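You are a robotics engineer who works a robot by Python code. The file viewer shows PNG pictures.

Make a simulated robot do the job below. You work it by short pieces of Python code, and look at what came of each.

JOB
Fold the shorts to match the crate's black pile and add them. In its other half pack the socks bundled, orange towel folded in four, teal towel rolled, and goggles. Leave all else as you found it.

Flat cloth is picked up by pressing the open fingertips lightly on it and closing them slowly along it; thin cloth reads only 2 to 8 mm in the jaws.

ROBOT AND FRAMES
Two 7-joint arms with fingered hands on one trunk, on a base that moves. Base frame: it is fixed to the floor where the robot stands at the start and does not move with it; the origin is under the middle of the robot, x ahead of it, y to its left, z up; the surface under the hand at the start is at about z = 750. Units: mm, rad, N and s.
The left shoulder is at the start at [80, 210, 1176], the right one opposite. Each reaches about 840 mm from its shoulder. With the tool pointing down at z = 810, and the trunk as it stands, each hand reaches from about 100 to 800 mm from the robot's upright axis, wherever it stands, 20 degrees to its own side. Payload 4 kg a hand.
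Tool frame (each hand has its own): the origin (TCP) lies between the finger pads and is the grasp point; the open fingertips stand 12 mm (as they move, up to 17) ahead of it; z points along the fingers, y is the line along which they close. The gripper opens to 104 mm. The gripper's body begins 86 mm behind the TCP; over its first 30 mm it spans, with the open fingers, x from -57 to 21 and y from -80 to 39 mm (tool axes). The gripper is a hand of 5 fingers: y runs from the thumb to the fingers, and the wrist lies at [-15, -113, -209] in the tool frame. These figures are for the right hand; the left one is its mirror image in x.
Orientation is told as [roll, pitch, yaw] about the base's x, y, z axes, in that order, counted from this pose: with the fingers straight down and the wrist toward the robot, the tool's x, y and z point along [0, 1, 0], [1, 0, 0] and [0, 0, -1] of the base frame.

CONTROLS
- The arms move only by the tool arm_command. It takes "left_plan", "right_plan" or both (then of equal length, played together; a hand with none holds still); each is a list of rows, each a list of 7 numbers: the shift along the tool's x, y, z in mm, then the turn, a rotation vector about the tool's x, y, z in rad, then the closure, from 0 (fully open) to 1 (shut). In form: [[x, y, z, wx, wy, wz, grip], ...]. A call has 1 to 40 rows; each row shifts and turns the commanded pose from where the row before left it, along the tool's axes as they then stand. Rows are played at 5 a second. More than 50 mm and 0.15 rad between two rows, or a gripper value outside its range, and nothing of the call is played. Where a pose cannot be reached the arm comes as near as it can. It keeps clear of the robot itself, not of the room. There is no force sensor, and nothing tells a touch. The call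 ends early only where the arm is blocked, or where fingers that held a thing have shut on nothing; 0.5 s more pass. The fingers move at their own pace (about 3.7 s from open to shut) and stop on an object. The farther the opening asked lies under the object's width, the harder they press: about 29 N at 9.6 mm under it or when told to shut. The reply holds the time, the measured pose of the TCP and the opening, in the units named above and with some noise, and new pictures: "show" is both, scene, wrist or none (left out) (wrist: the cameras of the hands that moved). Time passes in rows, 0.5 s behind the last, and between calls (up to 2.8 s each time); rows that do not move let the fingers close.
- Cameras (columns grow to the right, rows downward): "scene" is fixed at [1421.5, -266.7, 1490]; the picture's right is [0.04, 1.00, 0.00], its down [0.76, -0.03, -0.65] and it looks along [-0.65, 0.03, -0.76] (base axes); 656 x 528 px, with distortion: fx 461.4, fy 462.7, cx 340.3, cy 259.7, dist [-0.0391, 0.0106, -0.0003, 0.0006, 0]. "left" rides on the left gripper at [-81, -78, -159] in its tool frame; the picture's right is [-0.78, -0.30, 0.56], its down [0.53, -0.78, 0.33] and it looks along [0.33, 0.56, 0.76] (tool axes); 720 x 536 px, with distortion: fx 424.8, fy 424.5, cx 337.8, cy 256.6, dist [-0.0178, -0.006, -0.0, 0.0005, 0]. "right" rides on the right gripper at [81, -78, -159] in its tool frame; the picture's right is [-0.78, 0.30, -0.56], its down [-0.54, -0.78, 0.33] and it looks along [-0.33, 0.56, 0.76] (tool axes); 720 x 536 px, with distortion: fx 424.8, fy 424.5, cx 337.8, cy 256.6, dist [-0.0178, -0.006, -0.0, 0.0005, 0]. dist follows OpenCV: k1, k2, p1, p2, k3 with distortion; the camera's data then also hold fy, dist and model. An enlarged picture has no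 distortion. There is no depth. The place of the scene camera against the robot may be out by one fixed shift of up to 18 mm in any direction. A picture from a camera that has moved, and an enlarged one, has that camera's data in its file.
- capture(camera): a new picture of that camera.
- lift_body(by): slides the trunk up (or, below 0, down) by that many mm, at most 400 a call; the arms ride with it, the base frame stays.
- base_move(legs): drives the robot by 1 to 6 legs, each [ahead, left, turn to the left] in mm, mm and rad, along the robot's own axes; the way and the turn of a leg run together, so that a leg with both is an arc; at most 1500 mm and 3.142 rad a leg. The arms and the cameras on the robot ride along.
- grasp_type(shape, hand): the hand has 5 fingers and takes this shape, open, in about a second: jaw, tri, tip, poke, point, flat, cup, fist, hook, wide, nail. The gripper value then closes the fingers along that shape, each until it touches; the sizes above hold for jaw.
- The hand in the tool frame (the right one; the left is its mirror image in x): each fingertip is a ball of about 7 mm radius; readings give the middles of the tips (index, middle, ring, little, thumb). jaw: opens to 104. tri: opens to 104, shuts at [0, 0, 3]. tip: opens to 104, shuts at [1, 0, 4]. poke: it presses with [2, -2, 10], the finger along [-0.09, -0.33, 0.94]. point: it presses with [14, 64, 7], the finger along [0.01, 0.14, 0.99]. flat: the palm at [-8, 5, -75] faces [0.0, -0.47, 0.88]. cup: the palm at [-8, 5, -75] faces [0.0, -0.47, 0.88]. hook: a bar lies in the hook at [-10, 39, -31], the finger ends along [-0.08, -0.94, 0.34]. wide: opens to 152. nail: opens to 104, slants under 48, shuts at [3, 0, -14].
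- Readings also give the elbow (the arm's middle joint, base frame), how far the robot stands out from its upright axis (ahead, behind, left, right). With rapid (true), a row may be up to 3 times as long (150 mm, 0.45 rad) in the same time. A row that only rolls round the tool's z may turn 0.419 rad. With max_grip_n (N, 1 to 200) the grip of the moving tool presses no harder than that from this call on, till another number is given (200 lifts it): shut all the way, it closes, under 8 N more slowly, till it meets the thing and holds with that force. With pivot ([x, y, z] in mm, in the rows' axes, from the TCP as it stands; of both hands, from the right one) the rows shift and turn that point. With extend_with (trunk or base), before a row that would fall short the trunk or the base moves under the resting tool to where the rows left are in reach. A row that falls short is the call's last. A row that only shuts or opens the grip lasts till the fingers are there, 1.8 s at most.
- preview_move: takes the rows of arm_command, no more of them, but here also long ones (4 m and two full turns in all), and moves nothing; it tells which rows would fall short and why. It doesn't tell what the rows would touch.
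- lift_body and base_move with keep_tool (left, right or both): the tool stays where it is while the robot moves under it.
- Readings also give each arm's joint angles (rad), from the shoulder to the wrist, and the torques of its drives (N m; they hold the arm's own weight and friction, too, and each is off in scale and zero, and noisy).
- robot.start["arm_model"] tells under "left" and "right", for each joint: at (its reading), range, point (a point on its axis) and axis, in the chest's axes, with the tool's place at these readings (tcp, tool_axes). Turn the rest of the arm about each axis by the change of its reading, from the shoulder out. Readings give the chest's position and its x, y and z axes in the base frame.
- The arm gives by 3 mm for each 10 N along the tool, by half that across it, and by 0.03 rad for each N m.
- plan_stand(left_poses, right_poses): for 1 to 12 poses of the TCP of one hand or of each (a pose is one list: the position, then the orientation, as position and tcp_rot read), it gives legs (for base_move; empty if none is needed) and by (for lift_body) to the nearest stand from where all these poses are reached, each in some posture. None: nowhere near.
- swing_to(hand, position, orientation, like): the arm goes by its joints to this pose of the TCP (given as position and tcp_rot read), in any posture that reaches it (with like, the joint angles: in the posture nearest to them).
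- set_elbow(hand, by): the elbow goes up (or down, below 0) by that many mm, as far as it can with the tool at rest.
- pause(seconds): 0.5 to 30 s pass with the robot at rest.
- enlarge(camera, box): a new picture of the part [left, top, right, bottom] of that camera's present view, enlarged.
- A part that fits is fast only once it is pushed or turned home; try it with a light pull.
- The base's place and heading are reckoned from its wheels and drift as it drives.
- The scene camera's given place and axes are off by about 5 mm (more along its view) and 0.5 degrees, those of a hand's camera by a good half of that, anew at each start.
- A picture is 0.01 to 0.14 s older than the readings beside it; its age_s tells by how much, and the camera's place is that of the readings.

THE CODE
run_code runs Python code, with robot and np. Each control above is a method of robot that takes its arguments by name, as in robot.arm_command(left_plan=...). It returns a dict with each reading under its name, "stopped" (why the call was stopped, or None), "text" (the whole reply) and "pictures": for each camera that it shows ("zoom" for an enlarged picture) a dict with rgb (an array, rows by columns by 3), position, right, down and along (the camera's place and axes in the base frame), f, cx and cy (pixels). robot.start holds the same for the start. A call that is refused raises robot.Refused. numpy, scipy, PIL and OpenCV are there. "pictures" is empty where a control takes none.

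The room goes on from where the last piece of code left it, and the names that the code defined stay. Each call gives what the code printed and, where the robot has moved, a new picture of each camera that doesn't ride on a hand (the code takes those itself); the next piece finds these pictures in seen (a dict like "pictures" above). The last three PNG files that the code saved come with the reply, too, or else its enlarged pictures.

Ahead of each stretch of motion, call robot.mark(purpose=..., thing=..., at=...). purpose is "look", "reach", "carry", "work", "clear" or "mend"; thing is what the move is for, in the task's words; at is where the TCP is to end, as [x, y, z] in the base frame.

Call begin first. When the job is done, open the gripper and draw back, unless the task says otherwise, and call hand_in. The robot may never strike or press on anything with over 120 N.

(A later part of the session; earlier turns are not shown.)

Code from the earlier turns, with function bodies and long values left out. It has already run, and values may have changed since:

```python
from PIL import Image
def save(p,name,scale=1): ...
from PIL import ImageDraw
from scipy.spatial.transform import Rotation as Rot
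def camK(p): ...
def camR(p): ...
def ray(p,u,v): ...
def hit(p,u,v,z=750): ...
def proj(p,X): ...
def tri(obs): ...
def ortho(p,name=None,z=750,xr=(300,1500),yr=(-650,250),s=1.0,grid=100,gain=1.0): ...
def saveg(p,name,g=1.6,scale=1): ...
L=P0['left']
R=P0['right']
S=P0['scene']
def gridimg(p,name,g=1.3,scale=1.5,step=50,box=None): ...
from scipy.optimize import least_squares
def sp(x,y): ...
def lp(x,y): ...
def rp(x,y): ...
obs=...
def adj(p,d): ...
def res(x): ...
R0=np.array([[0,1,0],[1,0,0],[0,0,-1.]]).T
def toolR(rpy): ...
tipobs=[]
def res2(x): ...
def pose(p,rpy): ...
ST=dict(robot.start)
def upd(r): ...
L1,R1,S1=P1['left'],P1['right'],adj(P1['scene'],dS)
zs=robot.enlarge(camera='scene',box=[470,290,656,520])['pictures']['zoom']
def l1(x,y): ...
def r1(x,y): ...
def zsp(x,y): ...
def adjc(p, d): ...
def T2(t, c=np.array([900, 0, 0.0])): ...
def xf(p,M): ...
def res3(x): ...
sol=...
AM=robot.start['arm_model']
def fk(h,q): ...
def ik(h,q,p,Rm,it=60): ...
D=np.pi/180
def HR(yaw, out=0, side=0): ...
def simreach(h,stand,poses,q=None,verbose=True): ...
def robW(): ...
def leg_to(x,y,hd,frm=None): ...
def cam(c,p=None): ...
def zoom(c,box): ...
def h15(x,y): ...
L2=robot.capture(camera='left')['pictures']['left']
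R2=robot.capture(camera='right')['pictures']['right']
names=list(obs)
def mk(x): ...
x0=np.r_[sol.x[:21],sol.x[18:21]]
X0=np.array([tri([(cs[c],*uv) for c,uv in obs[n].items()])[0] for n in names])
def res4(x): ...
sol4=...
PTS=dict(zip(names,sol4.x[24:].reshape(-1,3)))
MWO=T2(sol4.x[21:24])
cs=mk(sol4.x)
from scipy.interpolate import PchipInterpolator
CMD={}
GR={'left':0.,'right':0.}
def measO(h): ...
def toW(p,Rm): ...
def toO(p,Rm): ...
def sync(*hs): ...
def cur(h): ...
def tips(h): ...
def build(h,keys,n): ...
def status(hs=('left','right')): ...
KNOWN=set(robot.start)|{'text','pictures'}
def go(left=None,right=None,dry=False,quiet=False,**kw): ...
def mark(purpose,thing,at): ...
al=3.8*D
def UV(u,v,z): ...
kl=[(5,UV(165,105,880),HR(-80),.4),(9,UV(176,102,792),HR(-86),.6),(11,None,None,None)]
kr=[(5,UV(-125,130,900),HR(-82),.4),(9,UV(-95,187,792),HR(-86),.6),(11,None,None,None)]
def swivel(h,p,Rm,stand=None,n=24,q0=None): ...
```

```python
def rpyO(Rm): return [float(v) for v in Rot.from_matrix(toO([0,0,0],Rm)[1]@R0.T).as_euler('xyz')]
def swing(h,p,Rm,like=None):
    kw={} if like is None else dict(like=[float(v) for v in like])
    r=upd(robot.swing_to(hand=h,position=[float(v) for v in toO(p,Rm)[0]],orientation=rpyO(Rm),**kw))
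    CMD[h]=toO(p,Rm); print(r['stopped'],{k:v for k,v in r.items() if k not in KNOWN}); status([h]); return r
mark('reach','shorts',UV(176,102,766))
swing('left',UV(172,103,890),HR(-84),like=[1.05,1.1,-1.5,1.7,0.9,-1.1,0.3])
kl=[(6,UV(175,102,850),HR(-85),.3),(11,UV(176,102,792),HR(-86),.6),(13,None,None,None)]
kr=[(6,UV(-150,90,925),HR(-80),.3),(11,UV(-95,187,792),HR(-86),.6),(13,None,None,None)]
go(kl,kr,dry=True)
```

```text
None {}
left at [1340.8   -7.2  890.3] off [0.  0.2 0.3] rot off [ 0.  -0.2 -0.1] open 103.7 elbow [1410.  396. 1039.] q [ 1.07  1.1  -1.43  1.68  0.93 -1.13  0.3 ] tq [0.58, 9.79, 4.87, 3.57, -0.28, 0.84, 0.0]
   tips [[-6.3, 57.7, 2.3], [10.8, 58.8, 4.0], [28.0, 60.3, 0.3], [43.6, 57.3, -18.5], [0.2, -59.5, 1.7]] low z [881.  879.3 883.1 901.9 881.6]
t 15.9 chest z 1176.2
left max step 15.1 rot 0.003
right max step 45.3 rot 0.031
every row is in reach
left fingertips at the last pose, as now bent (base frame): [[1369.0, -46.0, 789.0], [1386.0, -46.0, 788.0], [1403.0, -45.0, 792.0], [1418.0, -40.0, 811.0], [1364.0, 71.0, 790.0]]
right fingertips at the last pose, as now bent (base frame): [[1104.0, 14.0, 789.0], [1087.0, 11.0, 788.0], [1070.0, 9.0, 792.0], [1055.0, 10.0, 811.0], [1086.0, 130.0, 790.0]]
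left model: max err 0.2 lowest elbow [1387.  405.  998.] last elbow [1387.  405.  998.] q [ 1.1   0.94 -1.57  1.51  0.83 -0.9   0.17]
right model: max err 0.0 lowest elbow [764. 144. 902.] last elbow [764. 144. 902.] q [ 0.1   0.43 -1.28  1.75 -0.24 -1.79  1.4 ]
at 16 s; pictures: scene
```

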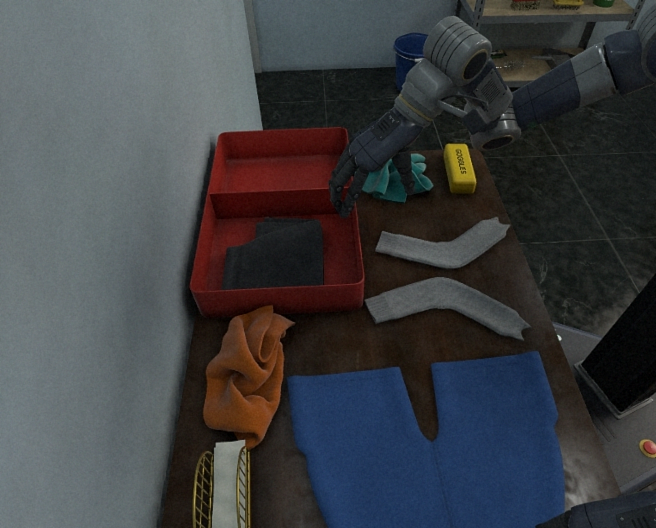

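```python
mark('reach','shorts',UV(-95,187,766))
kl=[(6,UV(175,102,845),HR(-85),.35),(11,UV(176,102,782),HR(-86),.6)]
kr=[(6,UV(-150,90,920),HR(-80),.35),(11,UV(-95,187,782),HR(-86),.6)]
r=go(kl,kr)
def look(cs=('left','right'),g=1.4,scale=1.4):
    out={}
    for c in cs:
        out[c]=cam(c); gridimg(out[c],'v_'+c+'.png',g=g,scale=scale if c!='scene' else 1.8)
    return out
V=look()
```

```text
!! None {"left joints allow a turn about the tool's z of": [2.094, -3.142], "right joints allow a turn about the tool's z of": [0.349, -4.538]}
left at [1345.6   -7.4  782. ] off [0.8 0.6 0. ] rot off [-0.1  0.2 -0. ] open 40.5 elbow [1383.  408.  993.] q [ 1.1   0.92 -1.57  1.5   0.83 -0.88  0.15] tq [0.15, 8.29, 4.92, 4.22, -0.31, 0.94, 0.04]
   tips [[-6.1, 27.3, 3.3], [10.7, 26.9, 4.2], [26.6, 27.6, -0.3], [42.8, 29.7, -11.5], [0.2, -25.7, 2.5]] low z [771.8 770.8 775.3 786.4 772.4]
right at [1070.1   59.4  781.4] off [ 1.3  0.7 -0.6] rot off [-0.   0.2  0.1] open 41.8 elbow [761. 149. 898.] q [ 0.1   0.41 -1.29  1.73 -0.26 -1.77  1.4 ] tq [-0.23, 6.1, 2.54, 6.94, -0.55, 0.26, 0.01]
   tips [[6.2, 28.1, 4.3], [-10.9, 27.5, 4.0], [-27.6, 29.2, 0.3], [-43.1, 30.8, -12.3], [0.2, -30.3, 2.8]] low z [770.1 770.4 774.2 786.8 771.6]
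t 18.6 chest z 1175.4
at 19 s; pictures: scene, v_left.png, v_right.png
```

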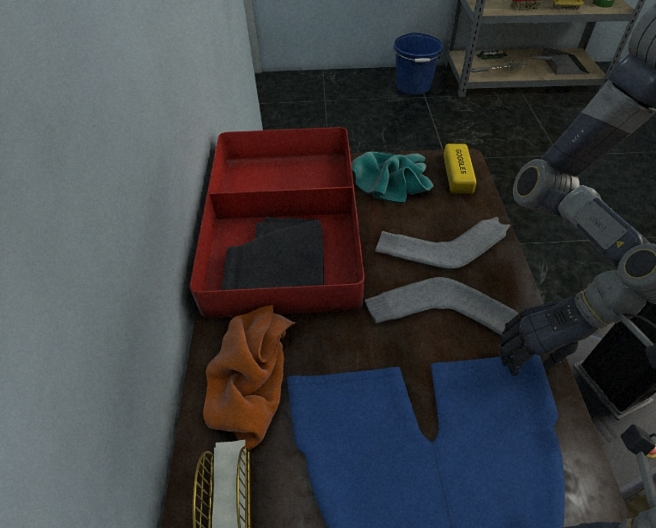

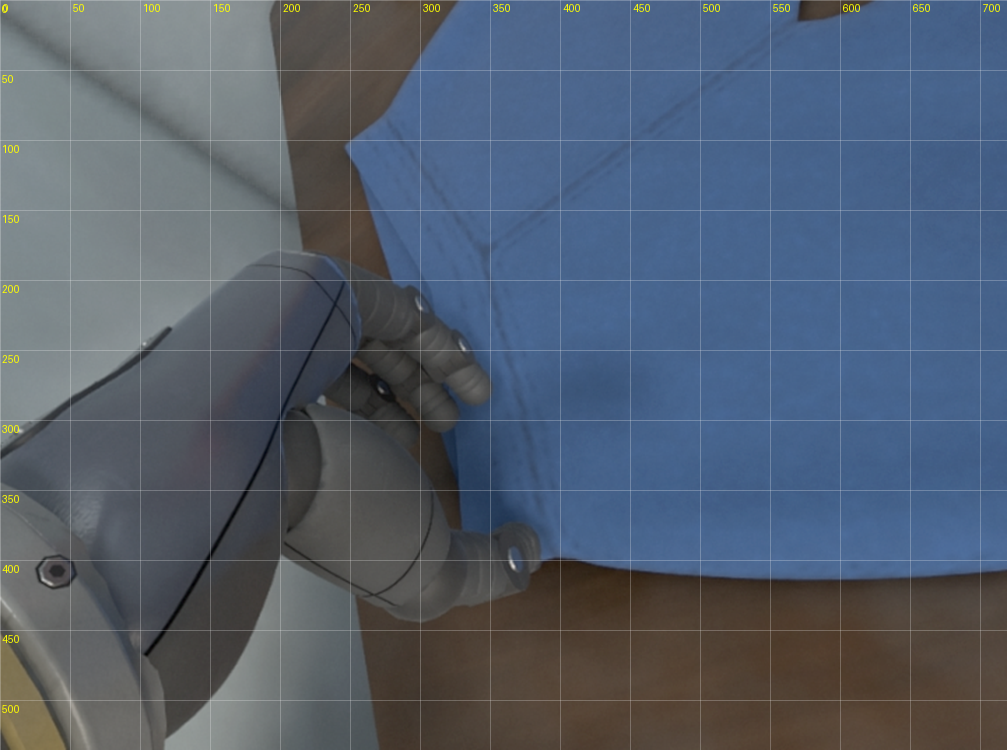

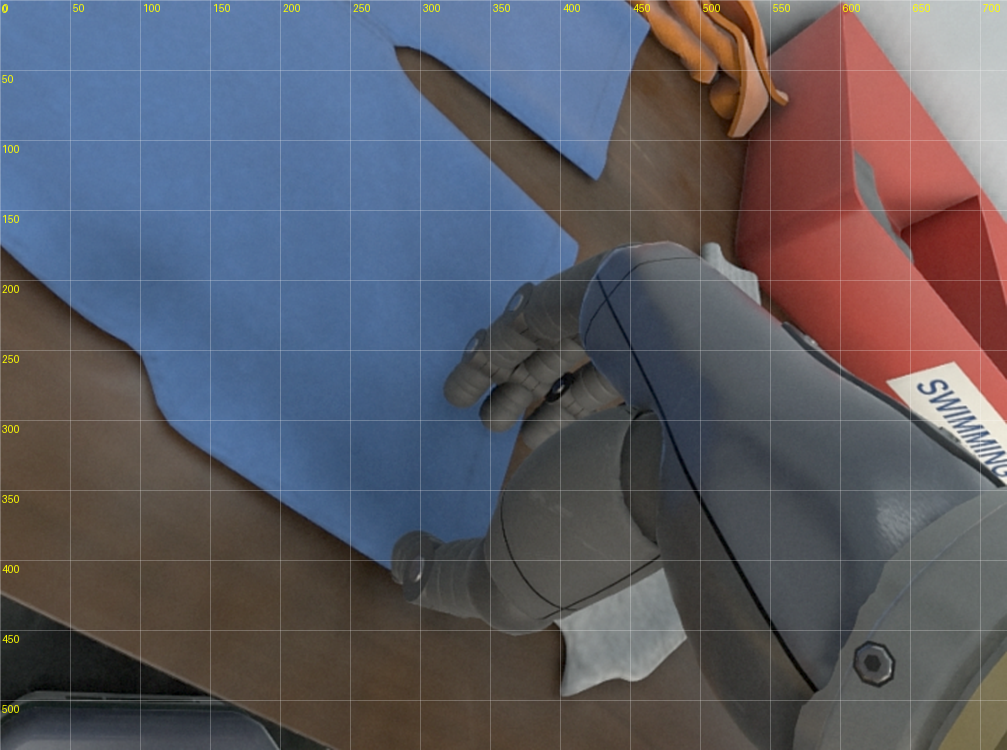

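```python
KNOWN|={"left joints allow a turn about the tool's z of","right joints allow a turn about the tool's z of"}
def topview(h,p=None,z=755,half=110,s=3,c=None,extra=(),gain=1.4):
    p=p or cam(h); T=tips(h); c=toW(*measO(h))[0] if c is None else c
    xr=(int(c[0]-half),int(c[0]+half)); yr=(int(c[1]-half),int(c[1]+half))
    I=ortho(p,z=z,xr=xr,yr=yr,s=s,grid=20 if half<=130 else 50,gain=gain); Dd=ImageDraw.Draw(I)
    for i,t in enumerate(list(T)+list(extra)):
        u,v=(yr[1]-t[1])*s,(xr[1]-t[0])*s; Dd.ellipse([u-7*s,v-7*s,u+7*s,v+7*s],outline='red' if i==4 else('lime' if i<4 else 'yellow'))
    return np.array(I)
Image.fromarray(np.hstack([topview('left',V['left']),topview('right',V['right'])])).save('a.png')
print('wFar',tri([(V['left'],345/1.4,148/1.4),(cs['L2'],*h15(491,283))]),'band',tri([(V['left'],487/1.4,248/1.4),(cs['L2'],*h15(560,406))]))
print('hRi',tri([(V['right'],598/1.4,180/1.4),(cs['L2'],*h15(972,236)),(cs['S'],*obs['hRi']['S'])]),'Bt1',tri([(V['right'],562/1.4,696/1.4),(cs['Z'],*obs['Bt1']['Z'])]))
```

```text
wFar (array([1387.58551224, -245.45355867,  755.35310711]), [np.float64(1.2686206509208415), np.float64(1.2686206509202804)]) band (array([1326.51559163, -115.78049372,  749.67158698]), [np.float64(1.2762964502239582), np.float64(1.2762964502239489)])
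hRi (array([1049.09053486, -157.11612438,  753.70150544]), [np.float64(0.5900014020007883), np.float64(0.20256382072604093), np.float64(0.6050720162522039)]) Bt1 (array([981.16848705,  97.11694231, 751.75151995]), [np.float64(0.16914928528887693), np.float64(0.16914928528859347)])
at 19 s; pictures: a.png
```

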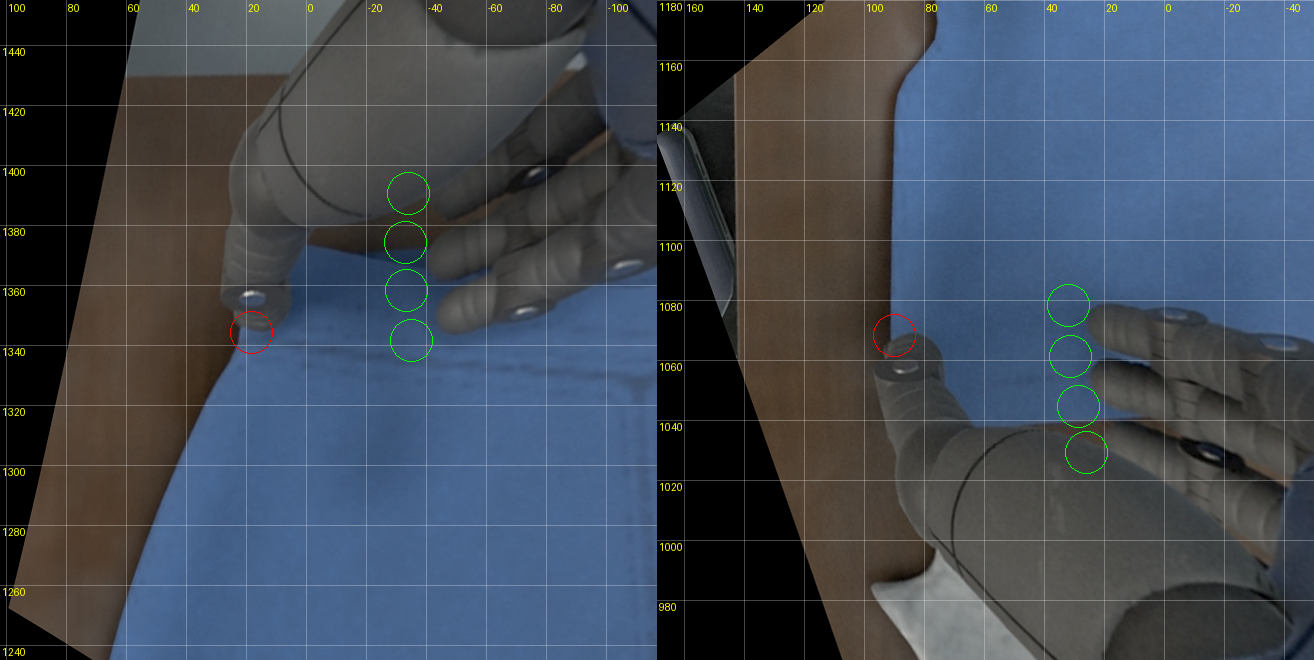

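```python
r=go([(2,UV(175,100,767),None,None),(4,UV(175,100,761),None,None)],[(2,UV(-96,183,767),None,None),(4,UV(-96,183,761),None,None)])
V=look()
```

```text
left at [1344.3  -10.6  764.3] off [ 0.3 -0.5  3.3] rot off [-0.5  0.2 -0.1] open 41.4 elbow [1376.  405.  986.] q [ 1.09  0.88 -1.58  1.45  0.81 -0.84  0.14] tq [0.11, 7.15, 2.67, 2.78, -0.15, -0.05, -0.02]
   tips [[-6.1, 27.3, 3.3], [10.7, 26.9, 4.2], [26.6, 27.6, -0.3], [42.8, 29.7, -11.5], [-0.3, -29.8, 3.0]] low z [754.3 753.3 757.7 768.9 754. ]
right at [1069.6   55.1  763.2] off [1.5 0.3 2.2] rot off [-0.1 -0.   0.2] open 40.7 elbow [755. 157. 895.] q [ 0.14  0.38 -1.3   1.68 -0.28 -1.7   1.4 ] tq [0.08, 5.02, 1.84, 5.11, -0.1, -0.03, -0.03]
   tips [[6.2, 28.1, 4.3], [-10.9, 27.5, 4.0], [-27.6, 29.2, 0.3], [-43.1, 30.8, -12.3], [0.1, -29.1, 3.2]] low z [752.  752.3 756.  768.6 752.9]
t 19.9 chest z 1175.6
at 20 s; pictures: scene, v_left.png, v_right.png
```

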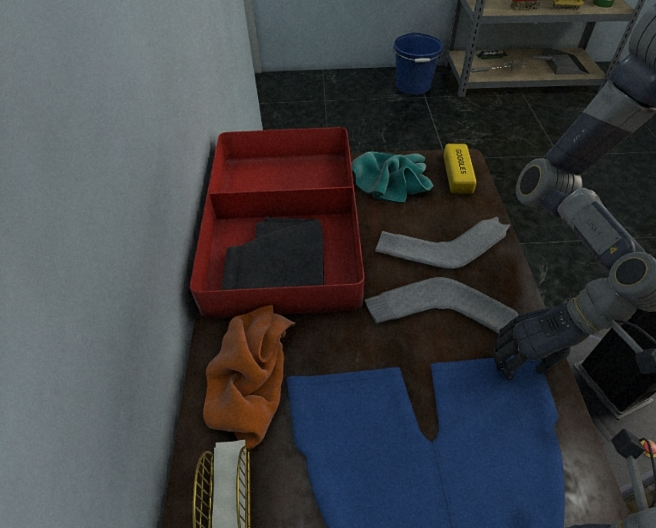

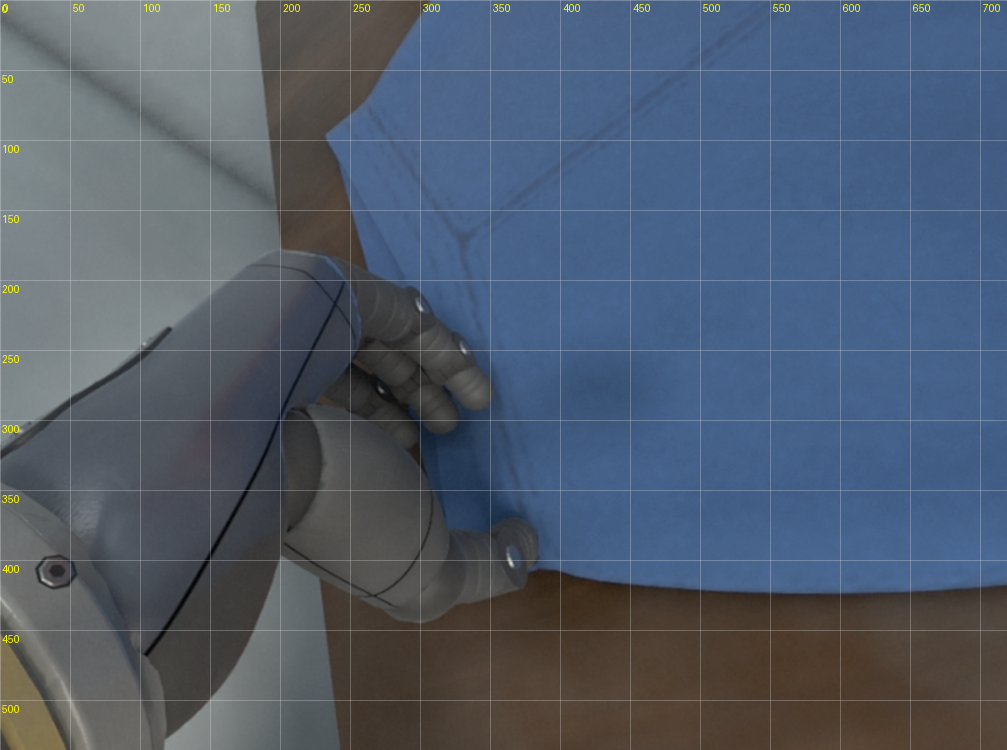

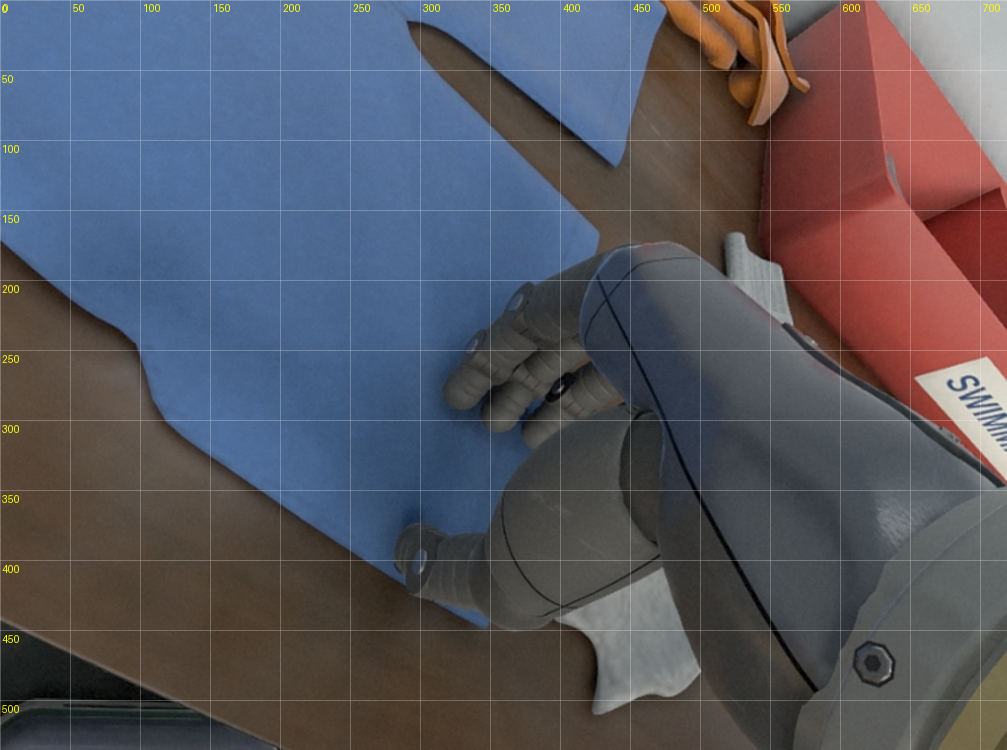

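```python
r=go([(8,UV(175,86,761),None,1.0),(10,None,None,None)],[(8,UV(-96,169,761),None,1.0),(10,None,None,None)])
mark('work','shorts',UV(-96,-165,775))
r=go([(3,UV(175,80,790),None,None)],[(3,UV(-96,160,800),None,None)])
V=look()
```

```text
left at [1343.8  -24.5  764.4] off [-1.2 -0.4  3.4] rot off [-0.4  0.3 -0.2] open 10.2 elbow [1377.  391.  988.] q [ 1.03  0.9  -1.55  1.4   0.82 -0.83  0.13] tq [1.09, 8.04, 3.18, 2.24, -0.56, 0.18, -0.1]
   tips [[-3.5, 13.3, 3.7], [11.1, 11.8, 3.9], [26.9, 7.7, 0.4], [42.4, 10.7, -12.5], [-1.8, -2.1, -1.1]] low z [753.8 753.5 756.9 769.8 758.5]
right at [1070.2   41.   763. ] off [1.2 0.3 2. ] rot off [-0.2 -0.1  0.1] open 6.5 elbow [755. 152. 896.] q [ 0.15  0.39 -1.28  1.66 -0.26 -1.67  1.38] tq [0.12, 4.79, 1.48, 4.68, 0.0, -0.5, -0.06]
   tips [[14.0, 7.2, 2.0], [-11.0, 13.3, 4.6], [-26.5, 5.9, -0.1], [-43.0, 8.6, -11.2], [1.3, 1.0, -2.2]] low z [754.  751.4 756.1 767.1 758.2]
t 22.7 chest z 1175.4
left at [1346.   -30.1  790.2] off [0.7 0.  0.2] rot off [-0.1  0.3 -0.1] open 6.4 elbow [1386.  385. 1002.] q [ 1.02  0.95 -1.53  1.44  0.85 -0.88  0.17] tq [0.17, 9.88, 4.86, 3.93, -0.39, 0.99, -0.01]
   tips [[-11.3, 14.0, 4.5], [10.9, 10.9, 3.8], [27.1, 6.2, 0.1], [41.6, 8.4, -11.6], [-5.2, -2.3, -0.8]] low z [778.8 779.4 783.  794.6 784. ]
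right at [1071.3   32.2  799.3] off [ 1.7  0.4 -0.7] rot off [0.1 0.1 0.2] open 3.4 elbow [765. 132. 907.] q [ 0.11  0.48 -1.24  1.72 -0.19 -1.77  1.35] tq [-0.07, 7.17, 3.07, 7.39, -0.52, -0.07, 0.03]
   tips [[6.6, 10.9, 4.4], [-11.5, 13.1, 5.1], [-26.9, 4.6, 0.5], [-42.9, 5.9, -11.7], [-2.9, 2.8, -2.1]] low z [787.9 787.2 791.8 804.1 794.4]
t 24.1 chest z 1176.2
at 24 s; pictures: scene, v_left.png, v_right.png
```

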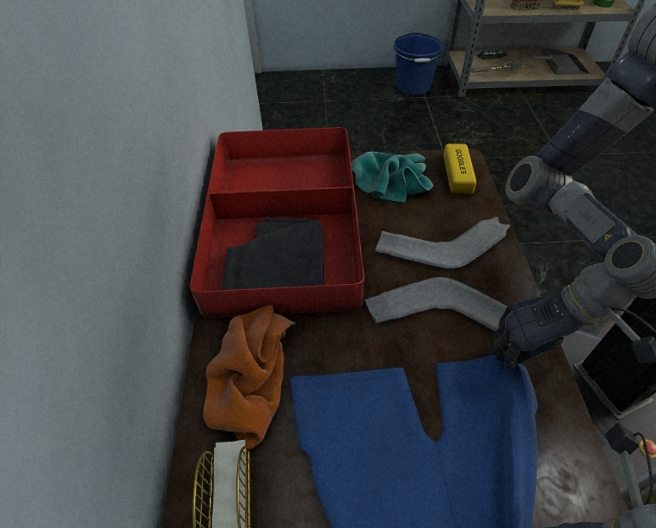

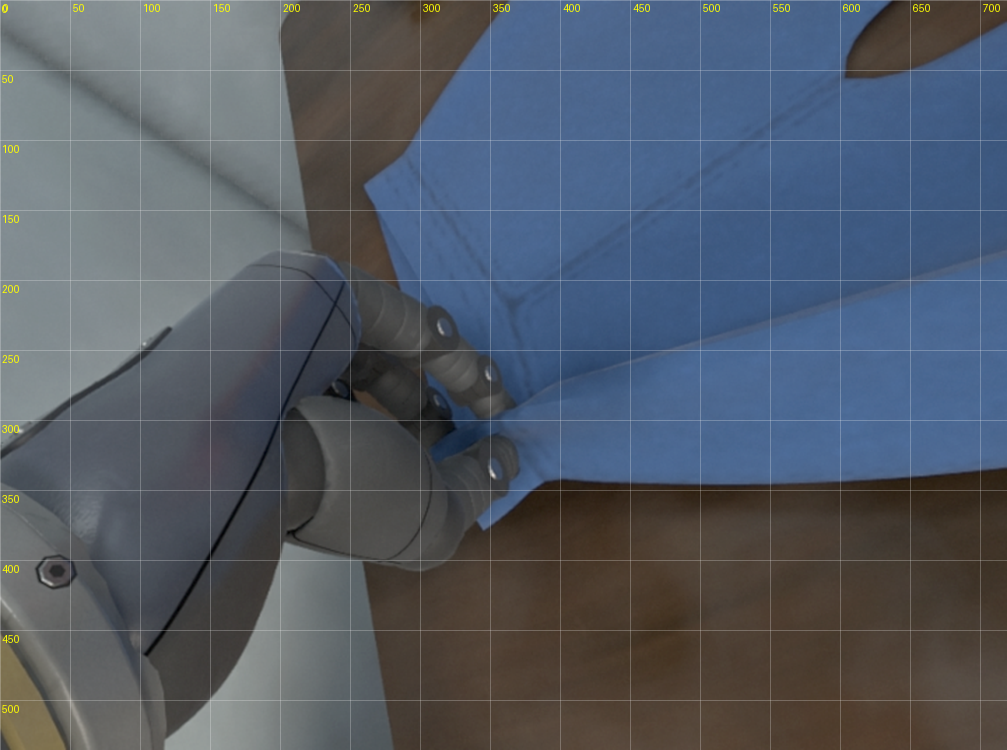

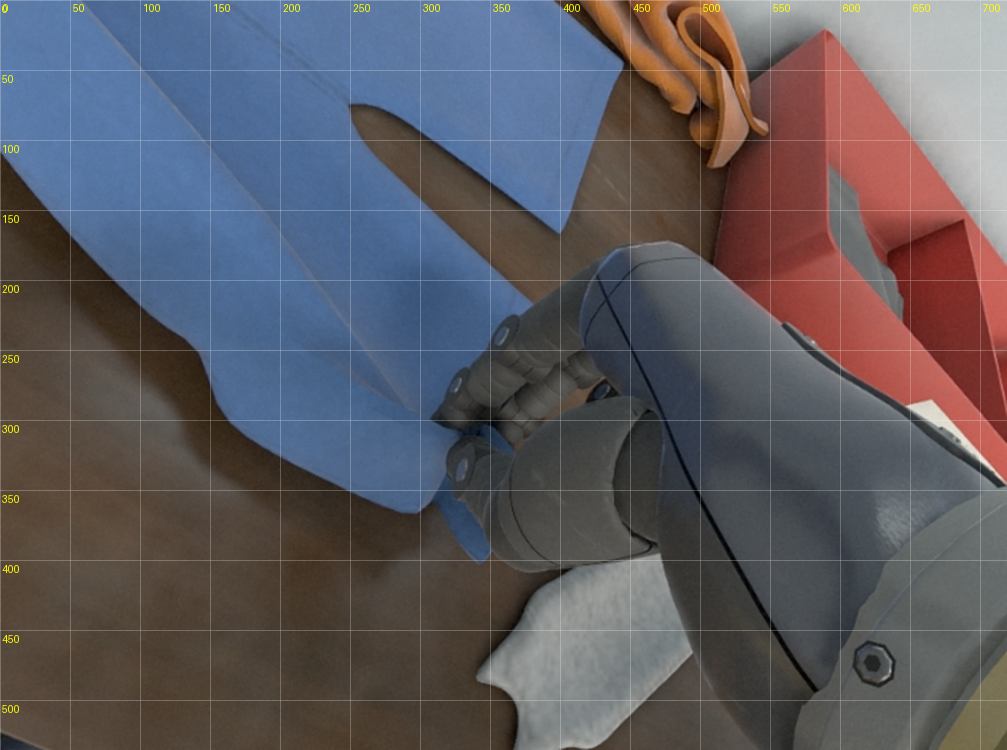

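```python
kl=[(4,UV(175,140,812),HR(-86,3),None),(8,UV(175,185,820),HR(-86,5),None)]
kr=[(4,UV(-96,178,855),HR(-86,3),None),(8,UV(-96,185,900),HR(-86,5),None)]
kl2=kl+[(14,UV(175,130,822),HR(-86,-15),None),(22,UV(175,78,785),HR(-86,-40),None)]
kr2=kr+[(14,UV(-96,75,880),HR(-86,-15),None),(22,UV(-96,0,785),HR(-86,-40),None)]
go(kl2,kr2,dry=True)
```

```text
left max step 17.9 rot 0.058
right max step 25.1 rot 0.058
every row is in reach
left fingertips at the last pose, as now bent (base frame): [[1361.0, -20.0, 773.0], [1383.0, -16.0, 775.0], [1399.0, -14.0, 782.0], [1415.0, -21.0, 789.0], [1365.0, -11.0, 787.0]]
right fingertips at the last pose, as now bent (base frame): [[1116.0, -121.0, 775.0], [1098.0, -123.0, 773.0], [1083.0, -122.0, 782.0], [1068.0, -132.0, 791.0], [1107.0, -119.0, 785.0]]
left model: max err 0.1 lowest elbow [1362.  505.  989.] last elbow [1348.  217. 1072.] q [ 0.37  1.22 -1.42  0.6   1.25 -1.42 -0.05]
right model: max err 0.3 lowest elbow [826. 201. 892.] last elbow [898.  70. 999.] q [-0.28  1.    0.05  0.56 -0.02 -1.61  0.54]
at 24 s; pictures: scene
```

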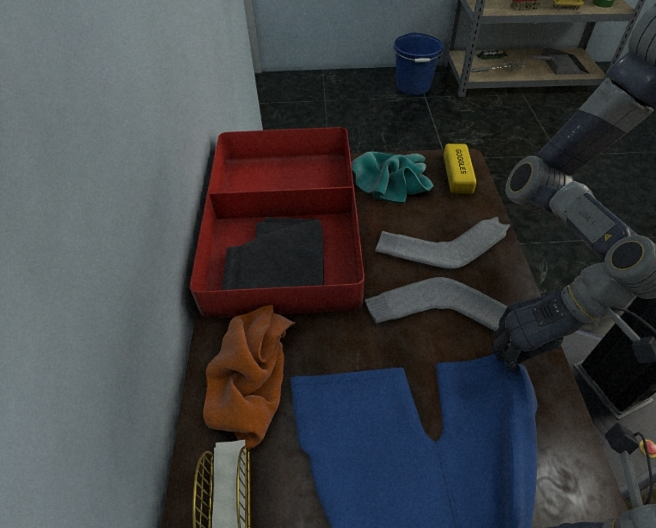

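```python
r=go(kl,kr)
V=look(); Sx=cam('scene'); ortho(Sx,'a.png',z=755,xr=(900,1320),yr=(-400,200),s=1.6,gain=1.4,grid=50)
```

```text
left at [1337.8   74.8  820.5] off [-0.5  0.1  0.5] rot off [0.1 0.2 0.2] open 4.7 elbow [1361.  507.  990.] q [ 1.53  0.89 -1.74  1.87  0.81 -0.9   0.11] tq [0.82, 6.97, 4.59, 4.06, -0.42, 0.88, -0.06]
   tips [[-11.2, 14.1, 5.4], [11.0, 9.9, 3.9], [26.7, 5.4, 0.5], [41.6, 7.8, -12.2], [-6.3, -1.0, 0.1]] low z [809.4 810.4 813.4 826.2 813.3]
right at [1069.    57.9  900.3] off [1.  1.2 0.3] rot off [-0.   0.3 -0.1] open 3.4 elbow [823. 187. 895.] q [-0.49  0.42 -0.56  1.92 -0.55 -2.01  1.02] tq [0.15, 7.45, 0.76, 6.48, -0.71, 0.36, 0.0]
   tips [[6.6, 10.9, 4.4], [-11.5, 13.1, 5.1], [-26.9, 4.6, 0.5], [-42.9, 5.9, -11.7], [-2.9, 2.8, -2.1]] low z [889.8 889.4 893.3 905.7 895.6]
t 27.0 chest z 1175.8
at 28 s; pictures: scene, v_left.png, v_right.png, a.png
```

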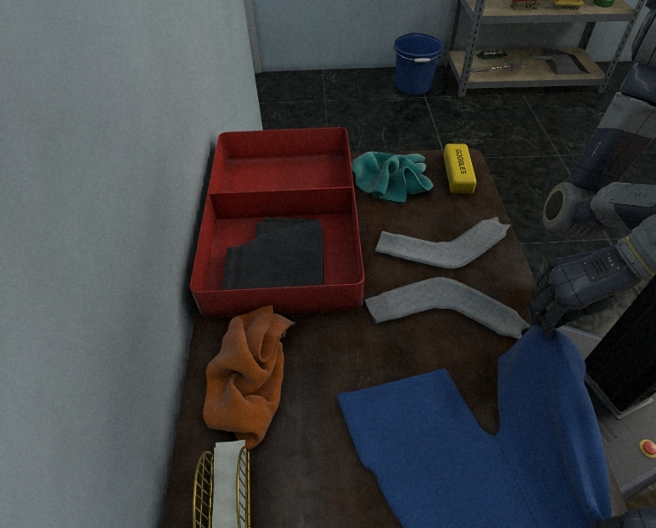

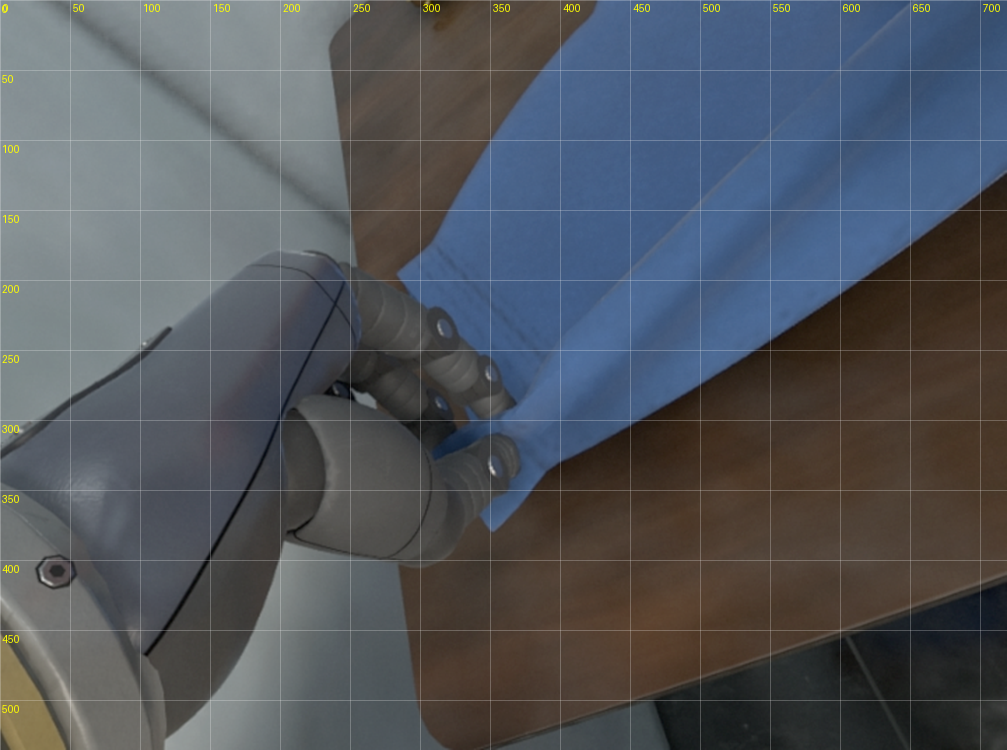

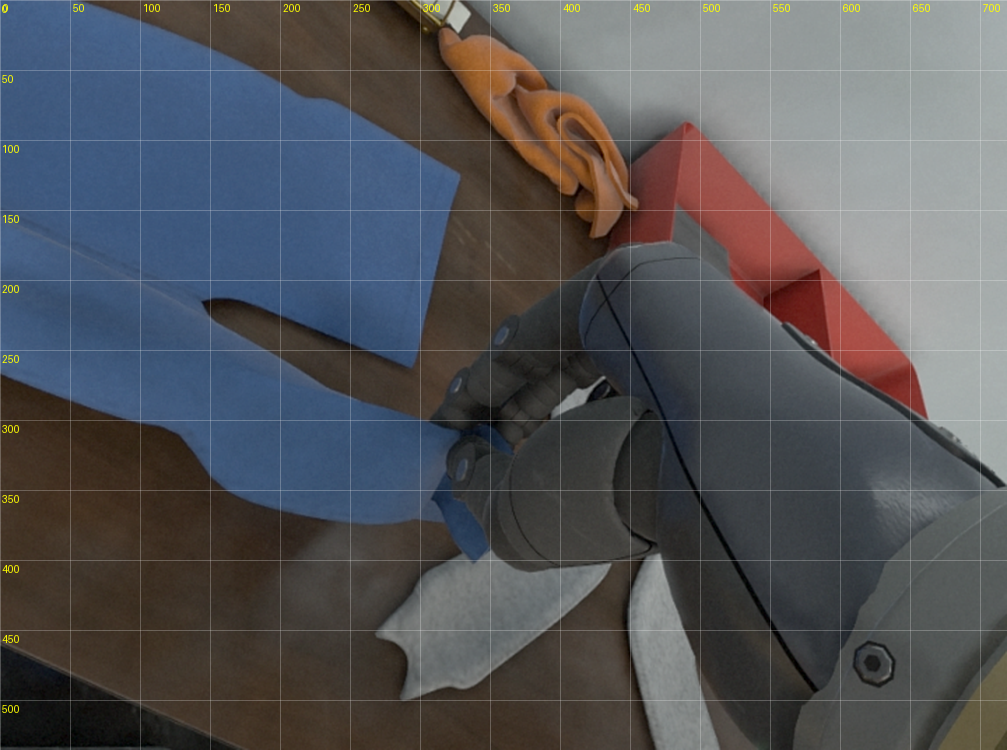

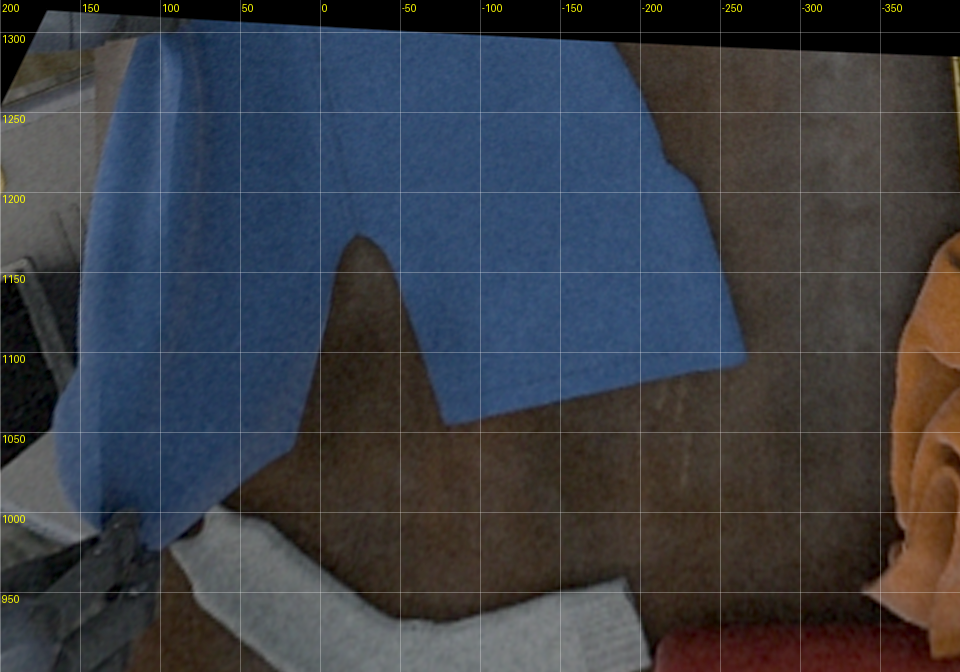

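```python
def h14(x,y): return (x/1.4-.15,y/1.4-.15)
new=np.array([hit(V['right'],*h14(460,174),757),hit(V['right'],*h14(414,367),754),hit(V['right'],*h14(203,302),753),hit(V['left'],*h14(397,274),756)])
old=np.array([PTS['hRo'],PTS['hRi'],PTS['crotch'],[1386,-245,756]])
def rigid2(a,b):
    a=np.array(a)[:,:2];b=np.array(b)[:,:2];ca,cb=a.mean(0),b.mean(0);A=a-ca;B=b-cb
    th=np.arctan2((A[:,0]*B[:,1]-A[:,1]*B[:,0]).sum(),(A*B).sum());Rm=np.array([[np.cos(th),-np.sin(th)],[np.sin(th),np.cos(th)]])
    return Rm,cb-Rm@ca,th
Rm2,t2,th=rigid2(old,new);print(new.round(),th/D,(old[:,:2]@Rm2.T+t2-new[:,:2]).round(1))
def UV2(u,v,z): return np.r_[Rm2@UV(u,v,z)[:2]+t2,z]
print(UV2(0,0,750),UV2(200,0,750),UV2(-96,-150,780),UV2(175,-68,780))
yaw2=-86+th/D
kl=[(6,UV2(175,-12,820),HR(yaw2,-15),None),(14,UV2(175,-62,782),HR(yaw2,-38),None)]
kr=[(6,UV2(-96,-50,885),HR(yaw2,-12),None),(14,UV2(-96,-146,784),HR(yaw2,-38),None)]
go(kl,kr,dry=True)
```

```text
[[1096. -265.  757.]
 [1055.  -77.  754.]
 [1177.  -27.  753.]
 [1401. -112.  756.]] 8.882632337443244 [[ 0.3 -0.9]
 [ 0.1 -0.9]
 [-1.1  3.3]
 [ 0.6 -1.4]]
[1175.2491887   -23.69227003  750.        ] [1370.36941661   20.21782745  750.        ] [1114.52405241 -191.10928775  780.        ] [1360.90882126  -51.61181222  780.        ]
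left max step 14.3 rot 0.064
right max step 30.6 rot 0.057
right hand would fall short: row 13, 14 (row 13: joint 4 at its end (1 is at the shoulder); short by 4.0 mm and 0.017 rad; no clear posture reaches the last pose from here; it does with the base 100.0 mm ahead and 0.0 to the left; it does with the tool turned by [-0.279, -0.384, -0.227] rad about the base axes; with extend_with the robot looks for a place from which the rows are in reach)
left fingertips at the last pose, as now bent (base frame): [[1377.0, -36.0, 769.0], [1398.0, -28.0, 773.0], [1413.0, -22.0, 779.0], [1429.0, -27.0, 787.0], [1380.0, -26.0, 783.0]]
right fingertips at the last pose, as now bent (base frame): [[1152.0, -178.0, 775.0], [1134.0, -183.0, 773.0], [1119.0, -184.0, 781.0], [1106.0, -196.0, 790.0], [1142.0, -178.0, 784.0]]
left model: max err 0.1 lowest elbow [1375.  478.  992.] last elbow [1341.  212. 1069.] q [ 0.34  1.22 -1.34  0.5   1.2  -1.39  0.02]
right model: max err 29.4 lowest elbow [828. 176. 900.] last elbow [ 894.   42. 1033.] q [-0.22  1.14 -0.24  0.35  0.22 -1.39  0.45]
at 28 s; pictures: scene
```

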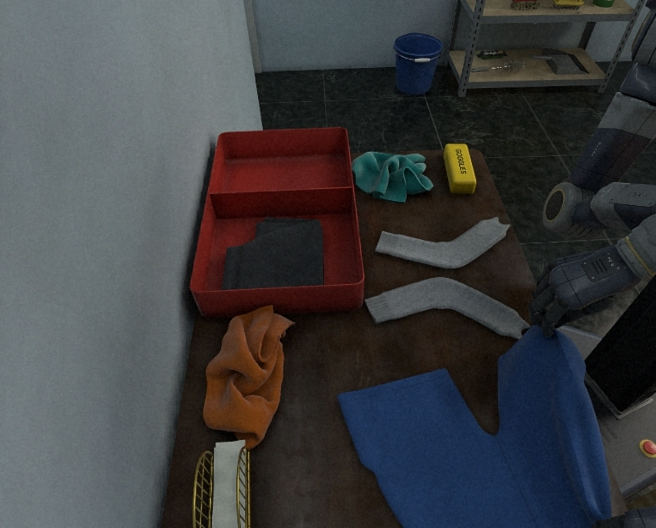

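```python
kl=[(6,UV2(175,-12,820),HR(yaw2,-15),None),(14,UV2(175,-62,782),HR(yaw2,-38),None)]
kr=[(6,UV2(-96,-50,885),HR(yaw2,-8),None),(14,UV2(-96,-146,784),HR(yaw2,-22),None)]
mark('work','shorts',UV2(-96,-146,784))
r=go(kl,kr)
V=look(); zs_=zoom('scene',[330,330,620,528]); saveg(zs_,'a.png',1.6,1.5)
```

```text
left at [1360.3  -45.6  782. ] off [0.7 0.1 0. ] rot off [-0.   0.1 -0.1] open 3.4 elbow [1344.  217. 1067.] q [ 0.37  1.22 -1.34  0.54  1.19 -1.4   0.03] tq [1.24, 14.36, 2.44, 2.56, -0.41, 0.04, 0.0]
   tips [[-2.3, 14.3, 4.6], [10.8, 6.6, 3.1], [27.0, 3.1, -0.9], [42.6, 6.6, -11.7], [-7.3, 0.7, -1.1]] low z [762.6 768.5 773.7 780.1 775.5]
right at [1114.2 -185.9  784.6] off [0.5 1.3 0.6] rot off [-0.1  0.1 -0.1] open 3.4 elbow [ 890.   62. 1002.] q [-0.26  1.02 -0.2   0.56  0.04 -1.34  0.52] tq [0.93, 14.69, 0.06, 8.7, -0.35, 0.51, 0.01]
   tips [[6.6, 10.9, 4.4], [-12.2, 13.6, 5.1], [-26.9, 4.6, 0.5], [-42.9, 5.9, -11.7], [-2.5, 4.4, -1.8]] low z [769.4 767.8 775.5 786.4 777.6]
t 31.2 chest z 1175.6
at 31 s; pictures: scene, v_left.png, v_right.png, a.png
```

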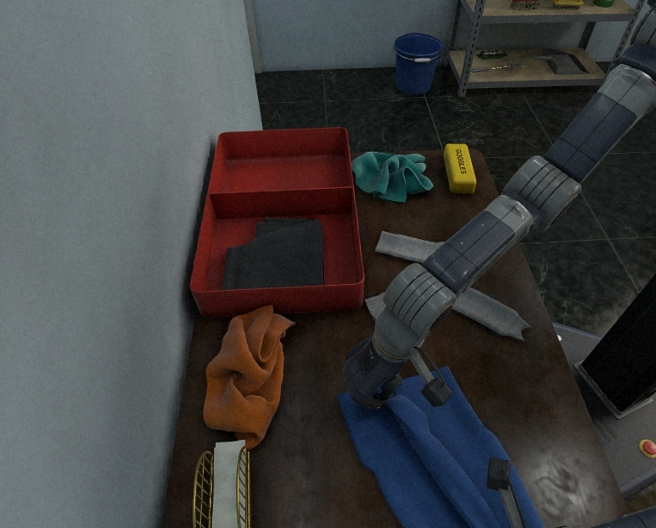

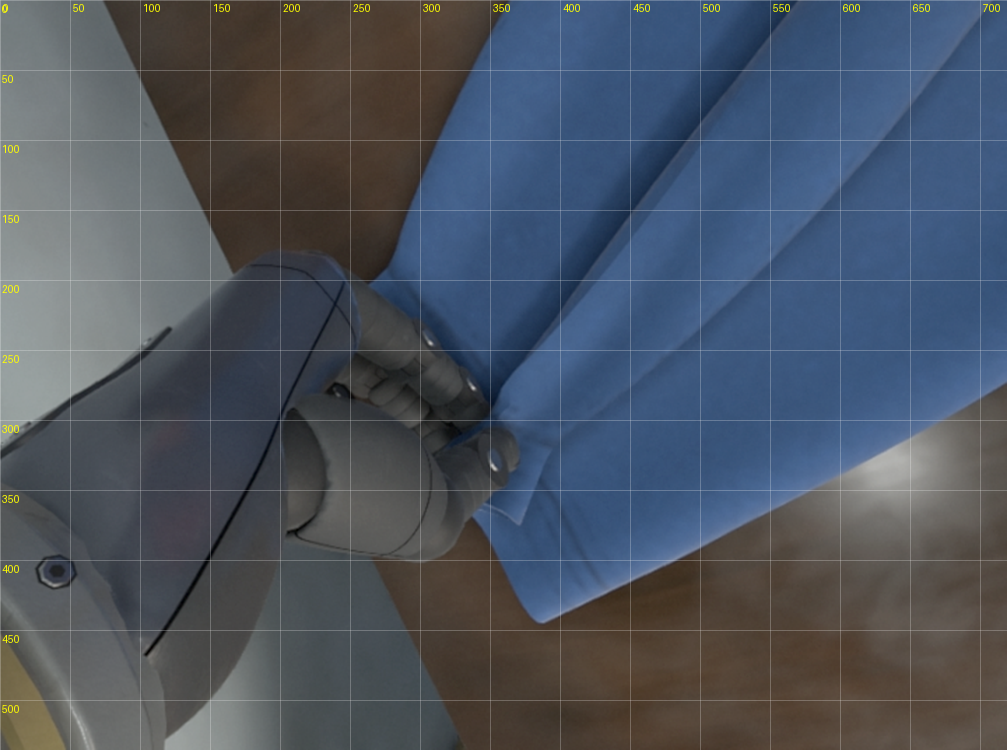

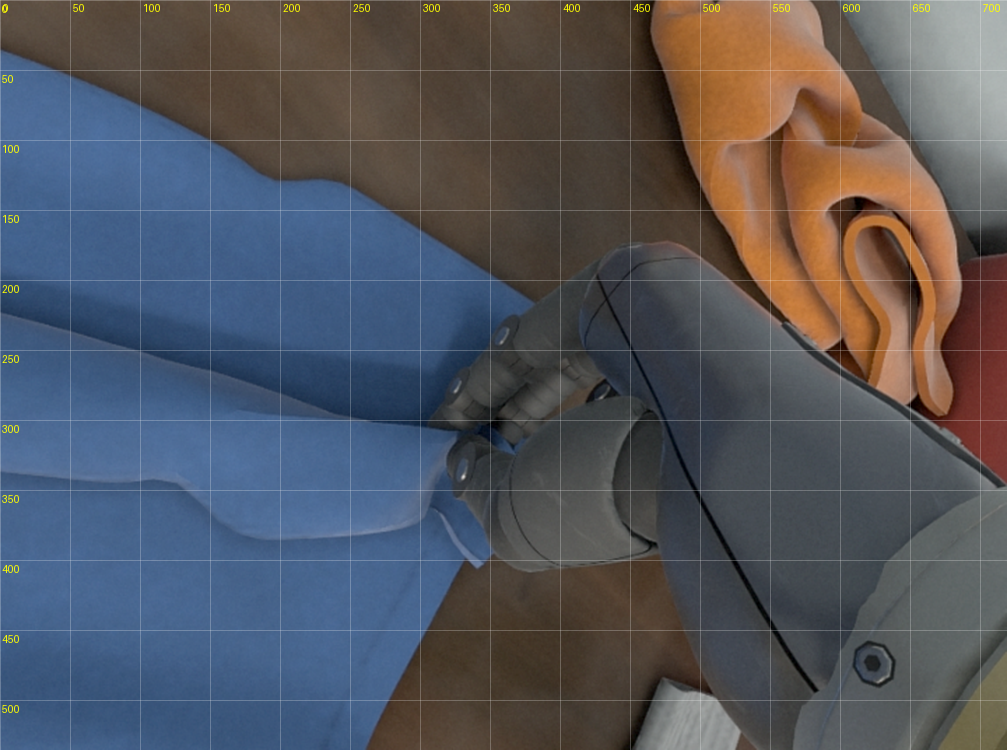

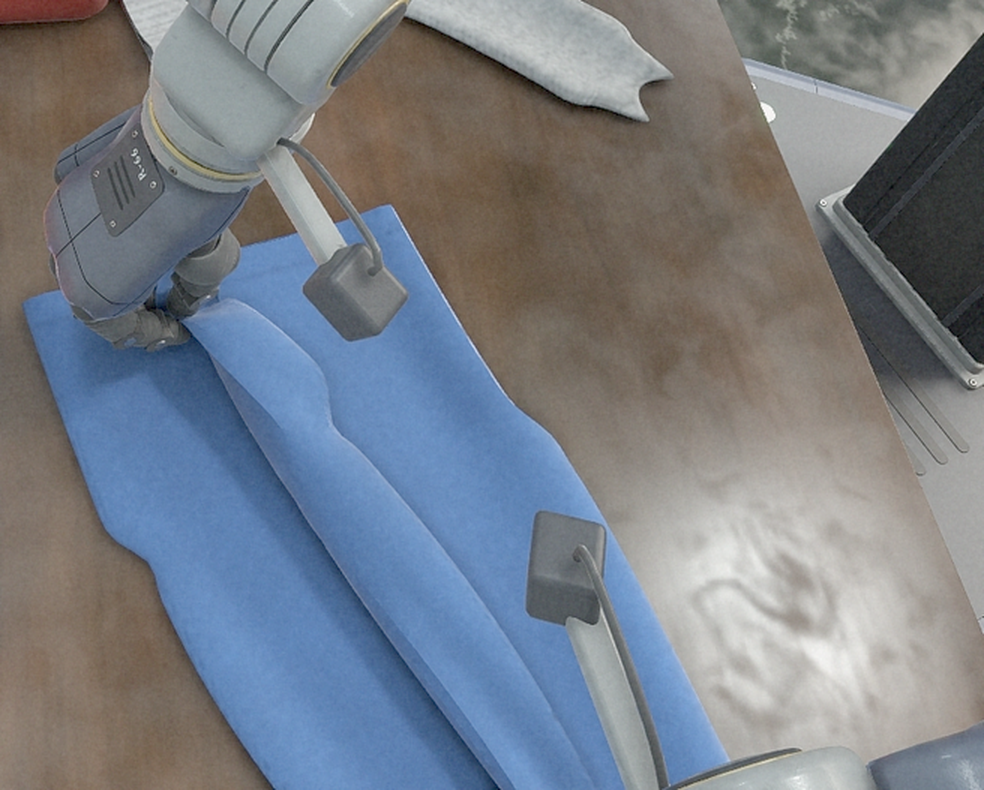

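```python
kl=[(4,UV2(175,-72,785),HR(yaw2,-30),.72),(5,UV2(175,-75,785),HR(yaw2,-27),.72),(11,UV2(175,-150,783),HR(yaw2,0),.72),(14,UV2(175,-165,835),HR(yaw2,8),.6)]
kr=[(4,UV2(-96,-156,784),HR(yaw2,-15),.72),(5,UV2(-96,-160,784),HR(yaw2,-13),.72),(11,UV2(-96,-232,783),HR(yaw2,8),.72),(14,UV2(-96,-240,835),HR(yaw2,12),.6)]
go(kl,kr,dry=True)
mark('clear','shorts',UV2(-96,-240,835))
r=go(kl,kr)
V=look(); zs_=zoom('scene',[330,330,620,528]); saveg(zs_,'a.png',1.6,1.5)
```

```text
left max step 24.1 rot 0.079
right max step 23.8 rot 0.061
every row is in reach
left fingertips at the last pose, as now bent (base frame): [[1412.0, -140.0, 832.0], [1424.0, -129.0, 833.0], [1439.0, -122.0, 835.0], [1454.0, -118.0, 848.0], [1405.0, -127.0, 836.0]]
right fingertips at the last pose, as now bent (base frame): [[1177.0, -274.0, 834.0], [1160.0, -282.0, 833.0], [1143.0, -276.0, 836.0], [1127.0, -279.0, 848.0], [1166.0, -269.0, 838.0]]
left model: max err 0.3 lowest elbow [1372.  285. 1025.] last elbow [1382.  295. 1031.] q [ 0.68  1.08 -1.35  1.08  0.81 -0.76  0.33]
right model: max err 0.3 lowest elbow [868.  72. 975.] last elbow [868.  72. 975.] q [-0.21  0.9  -0.34  0.77 -0.27 -0.95  0.73]
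left at [1382.6 -146.4  835.1] off [ 0.4 -0.1  0.1] rot off [0.3 0.2 0.1] open 39.7 elbow [1381.  297. 1032.] q [ 0.68  1.09 -1.35  1.09  0.82 -0.77  0.33] tq [0.17, 12.71, 4.68, 3.55, -0.22, 0.96, -0.07]
   tips [[-6.1, 28.2, 4.3], [10.7, 28.7, 4.2], [27.6, 28.2, -0.2], [43.6, 30.7, -12.1], [0.7, -28.9, 3.5]] low z [827.6 827.7 832.  844.1 820.8]
right at [1134.5 -277.3  835.1] off [0.3 1.6 0.1] rot off [-0.1  0.1 -0. ] open 40.0 elbow [866.  74. 972.] q [-0.21  0.89 -0.33  0.8  -0.28 -0.96  0.74] tq [0.03, 15.02, 1.24, 8.79, -0.35, 1.26, 0.03]
   tips [[6.3, 27.7, 3.7], [-10.8, 28.1, 3.4], [-26.5, 27.8, 1.1], [-42.9, 30.3, -11.9], [0.3, -27.6, 3.0]] low z [830.3 830.7 832.9 846.2 819.4]
t 34.5 chest z 1175.4
at 34 s; pictures: scene, v_left.png, v_right.png, a.png
```

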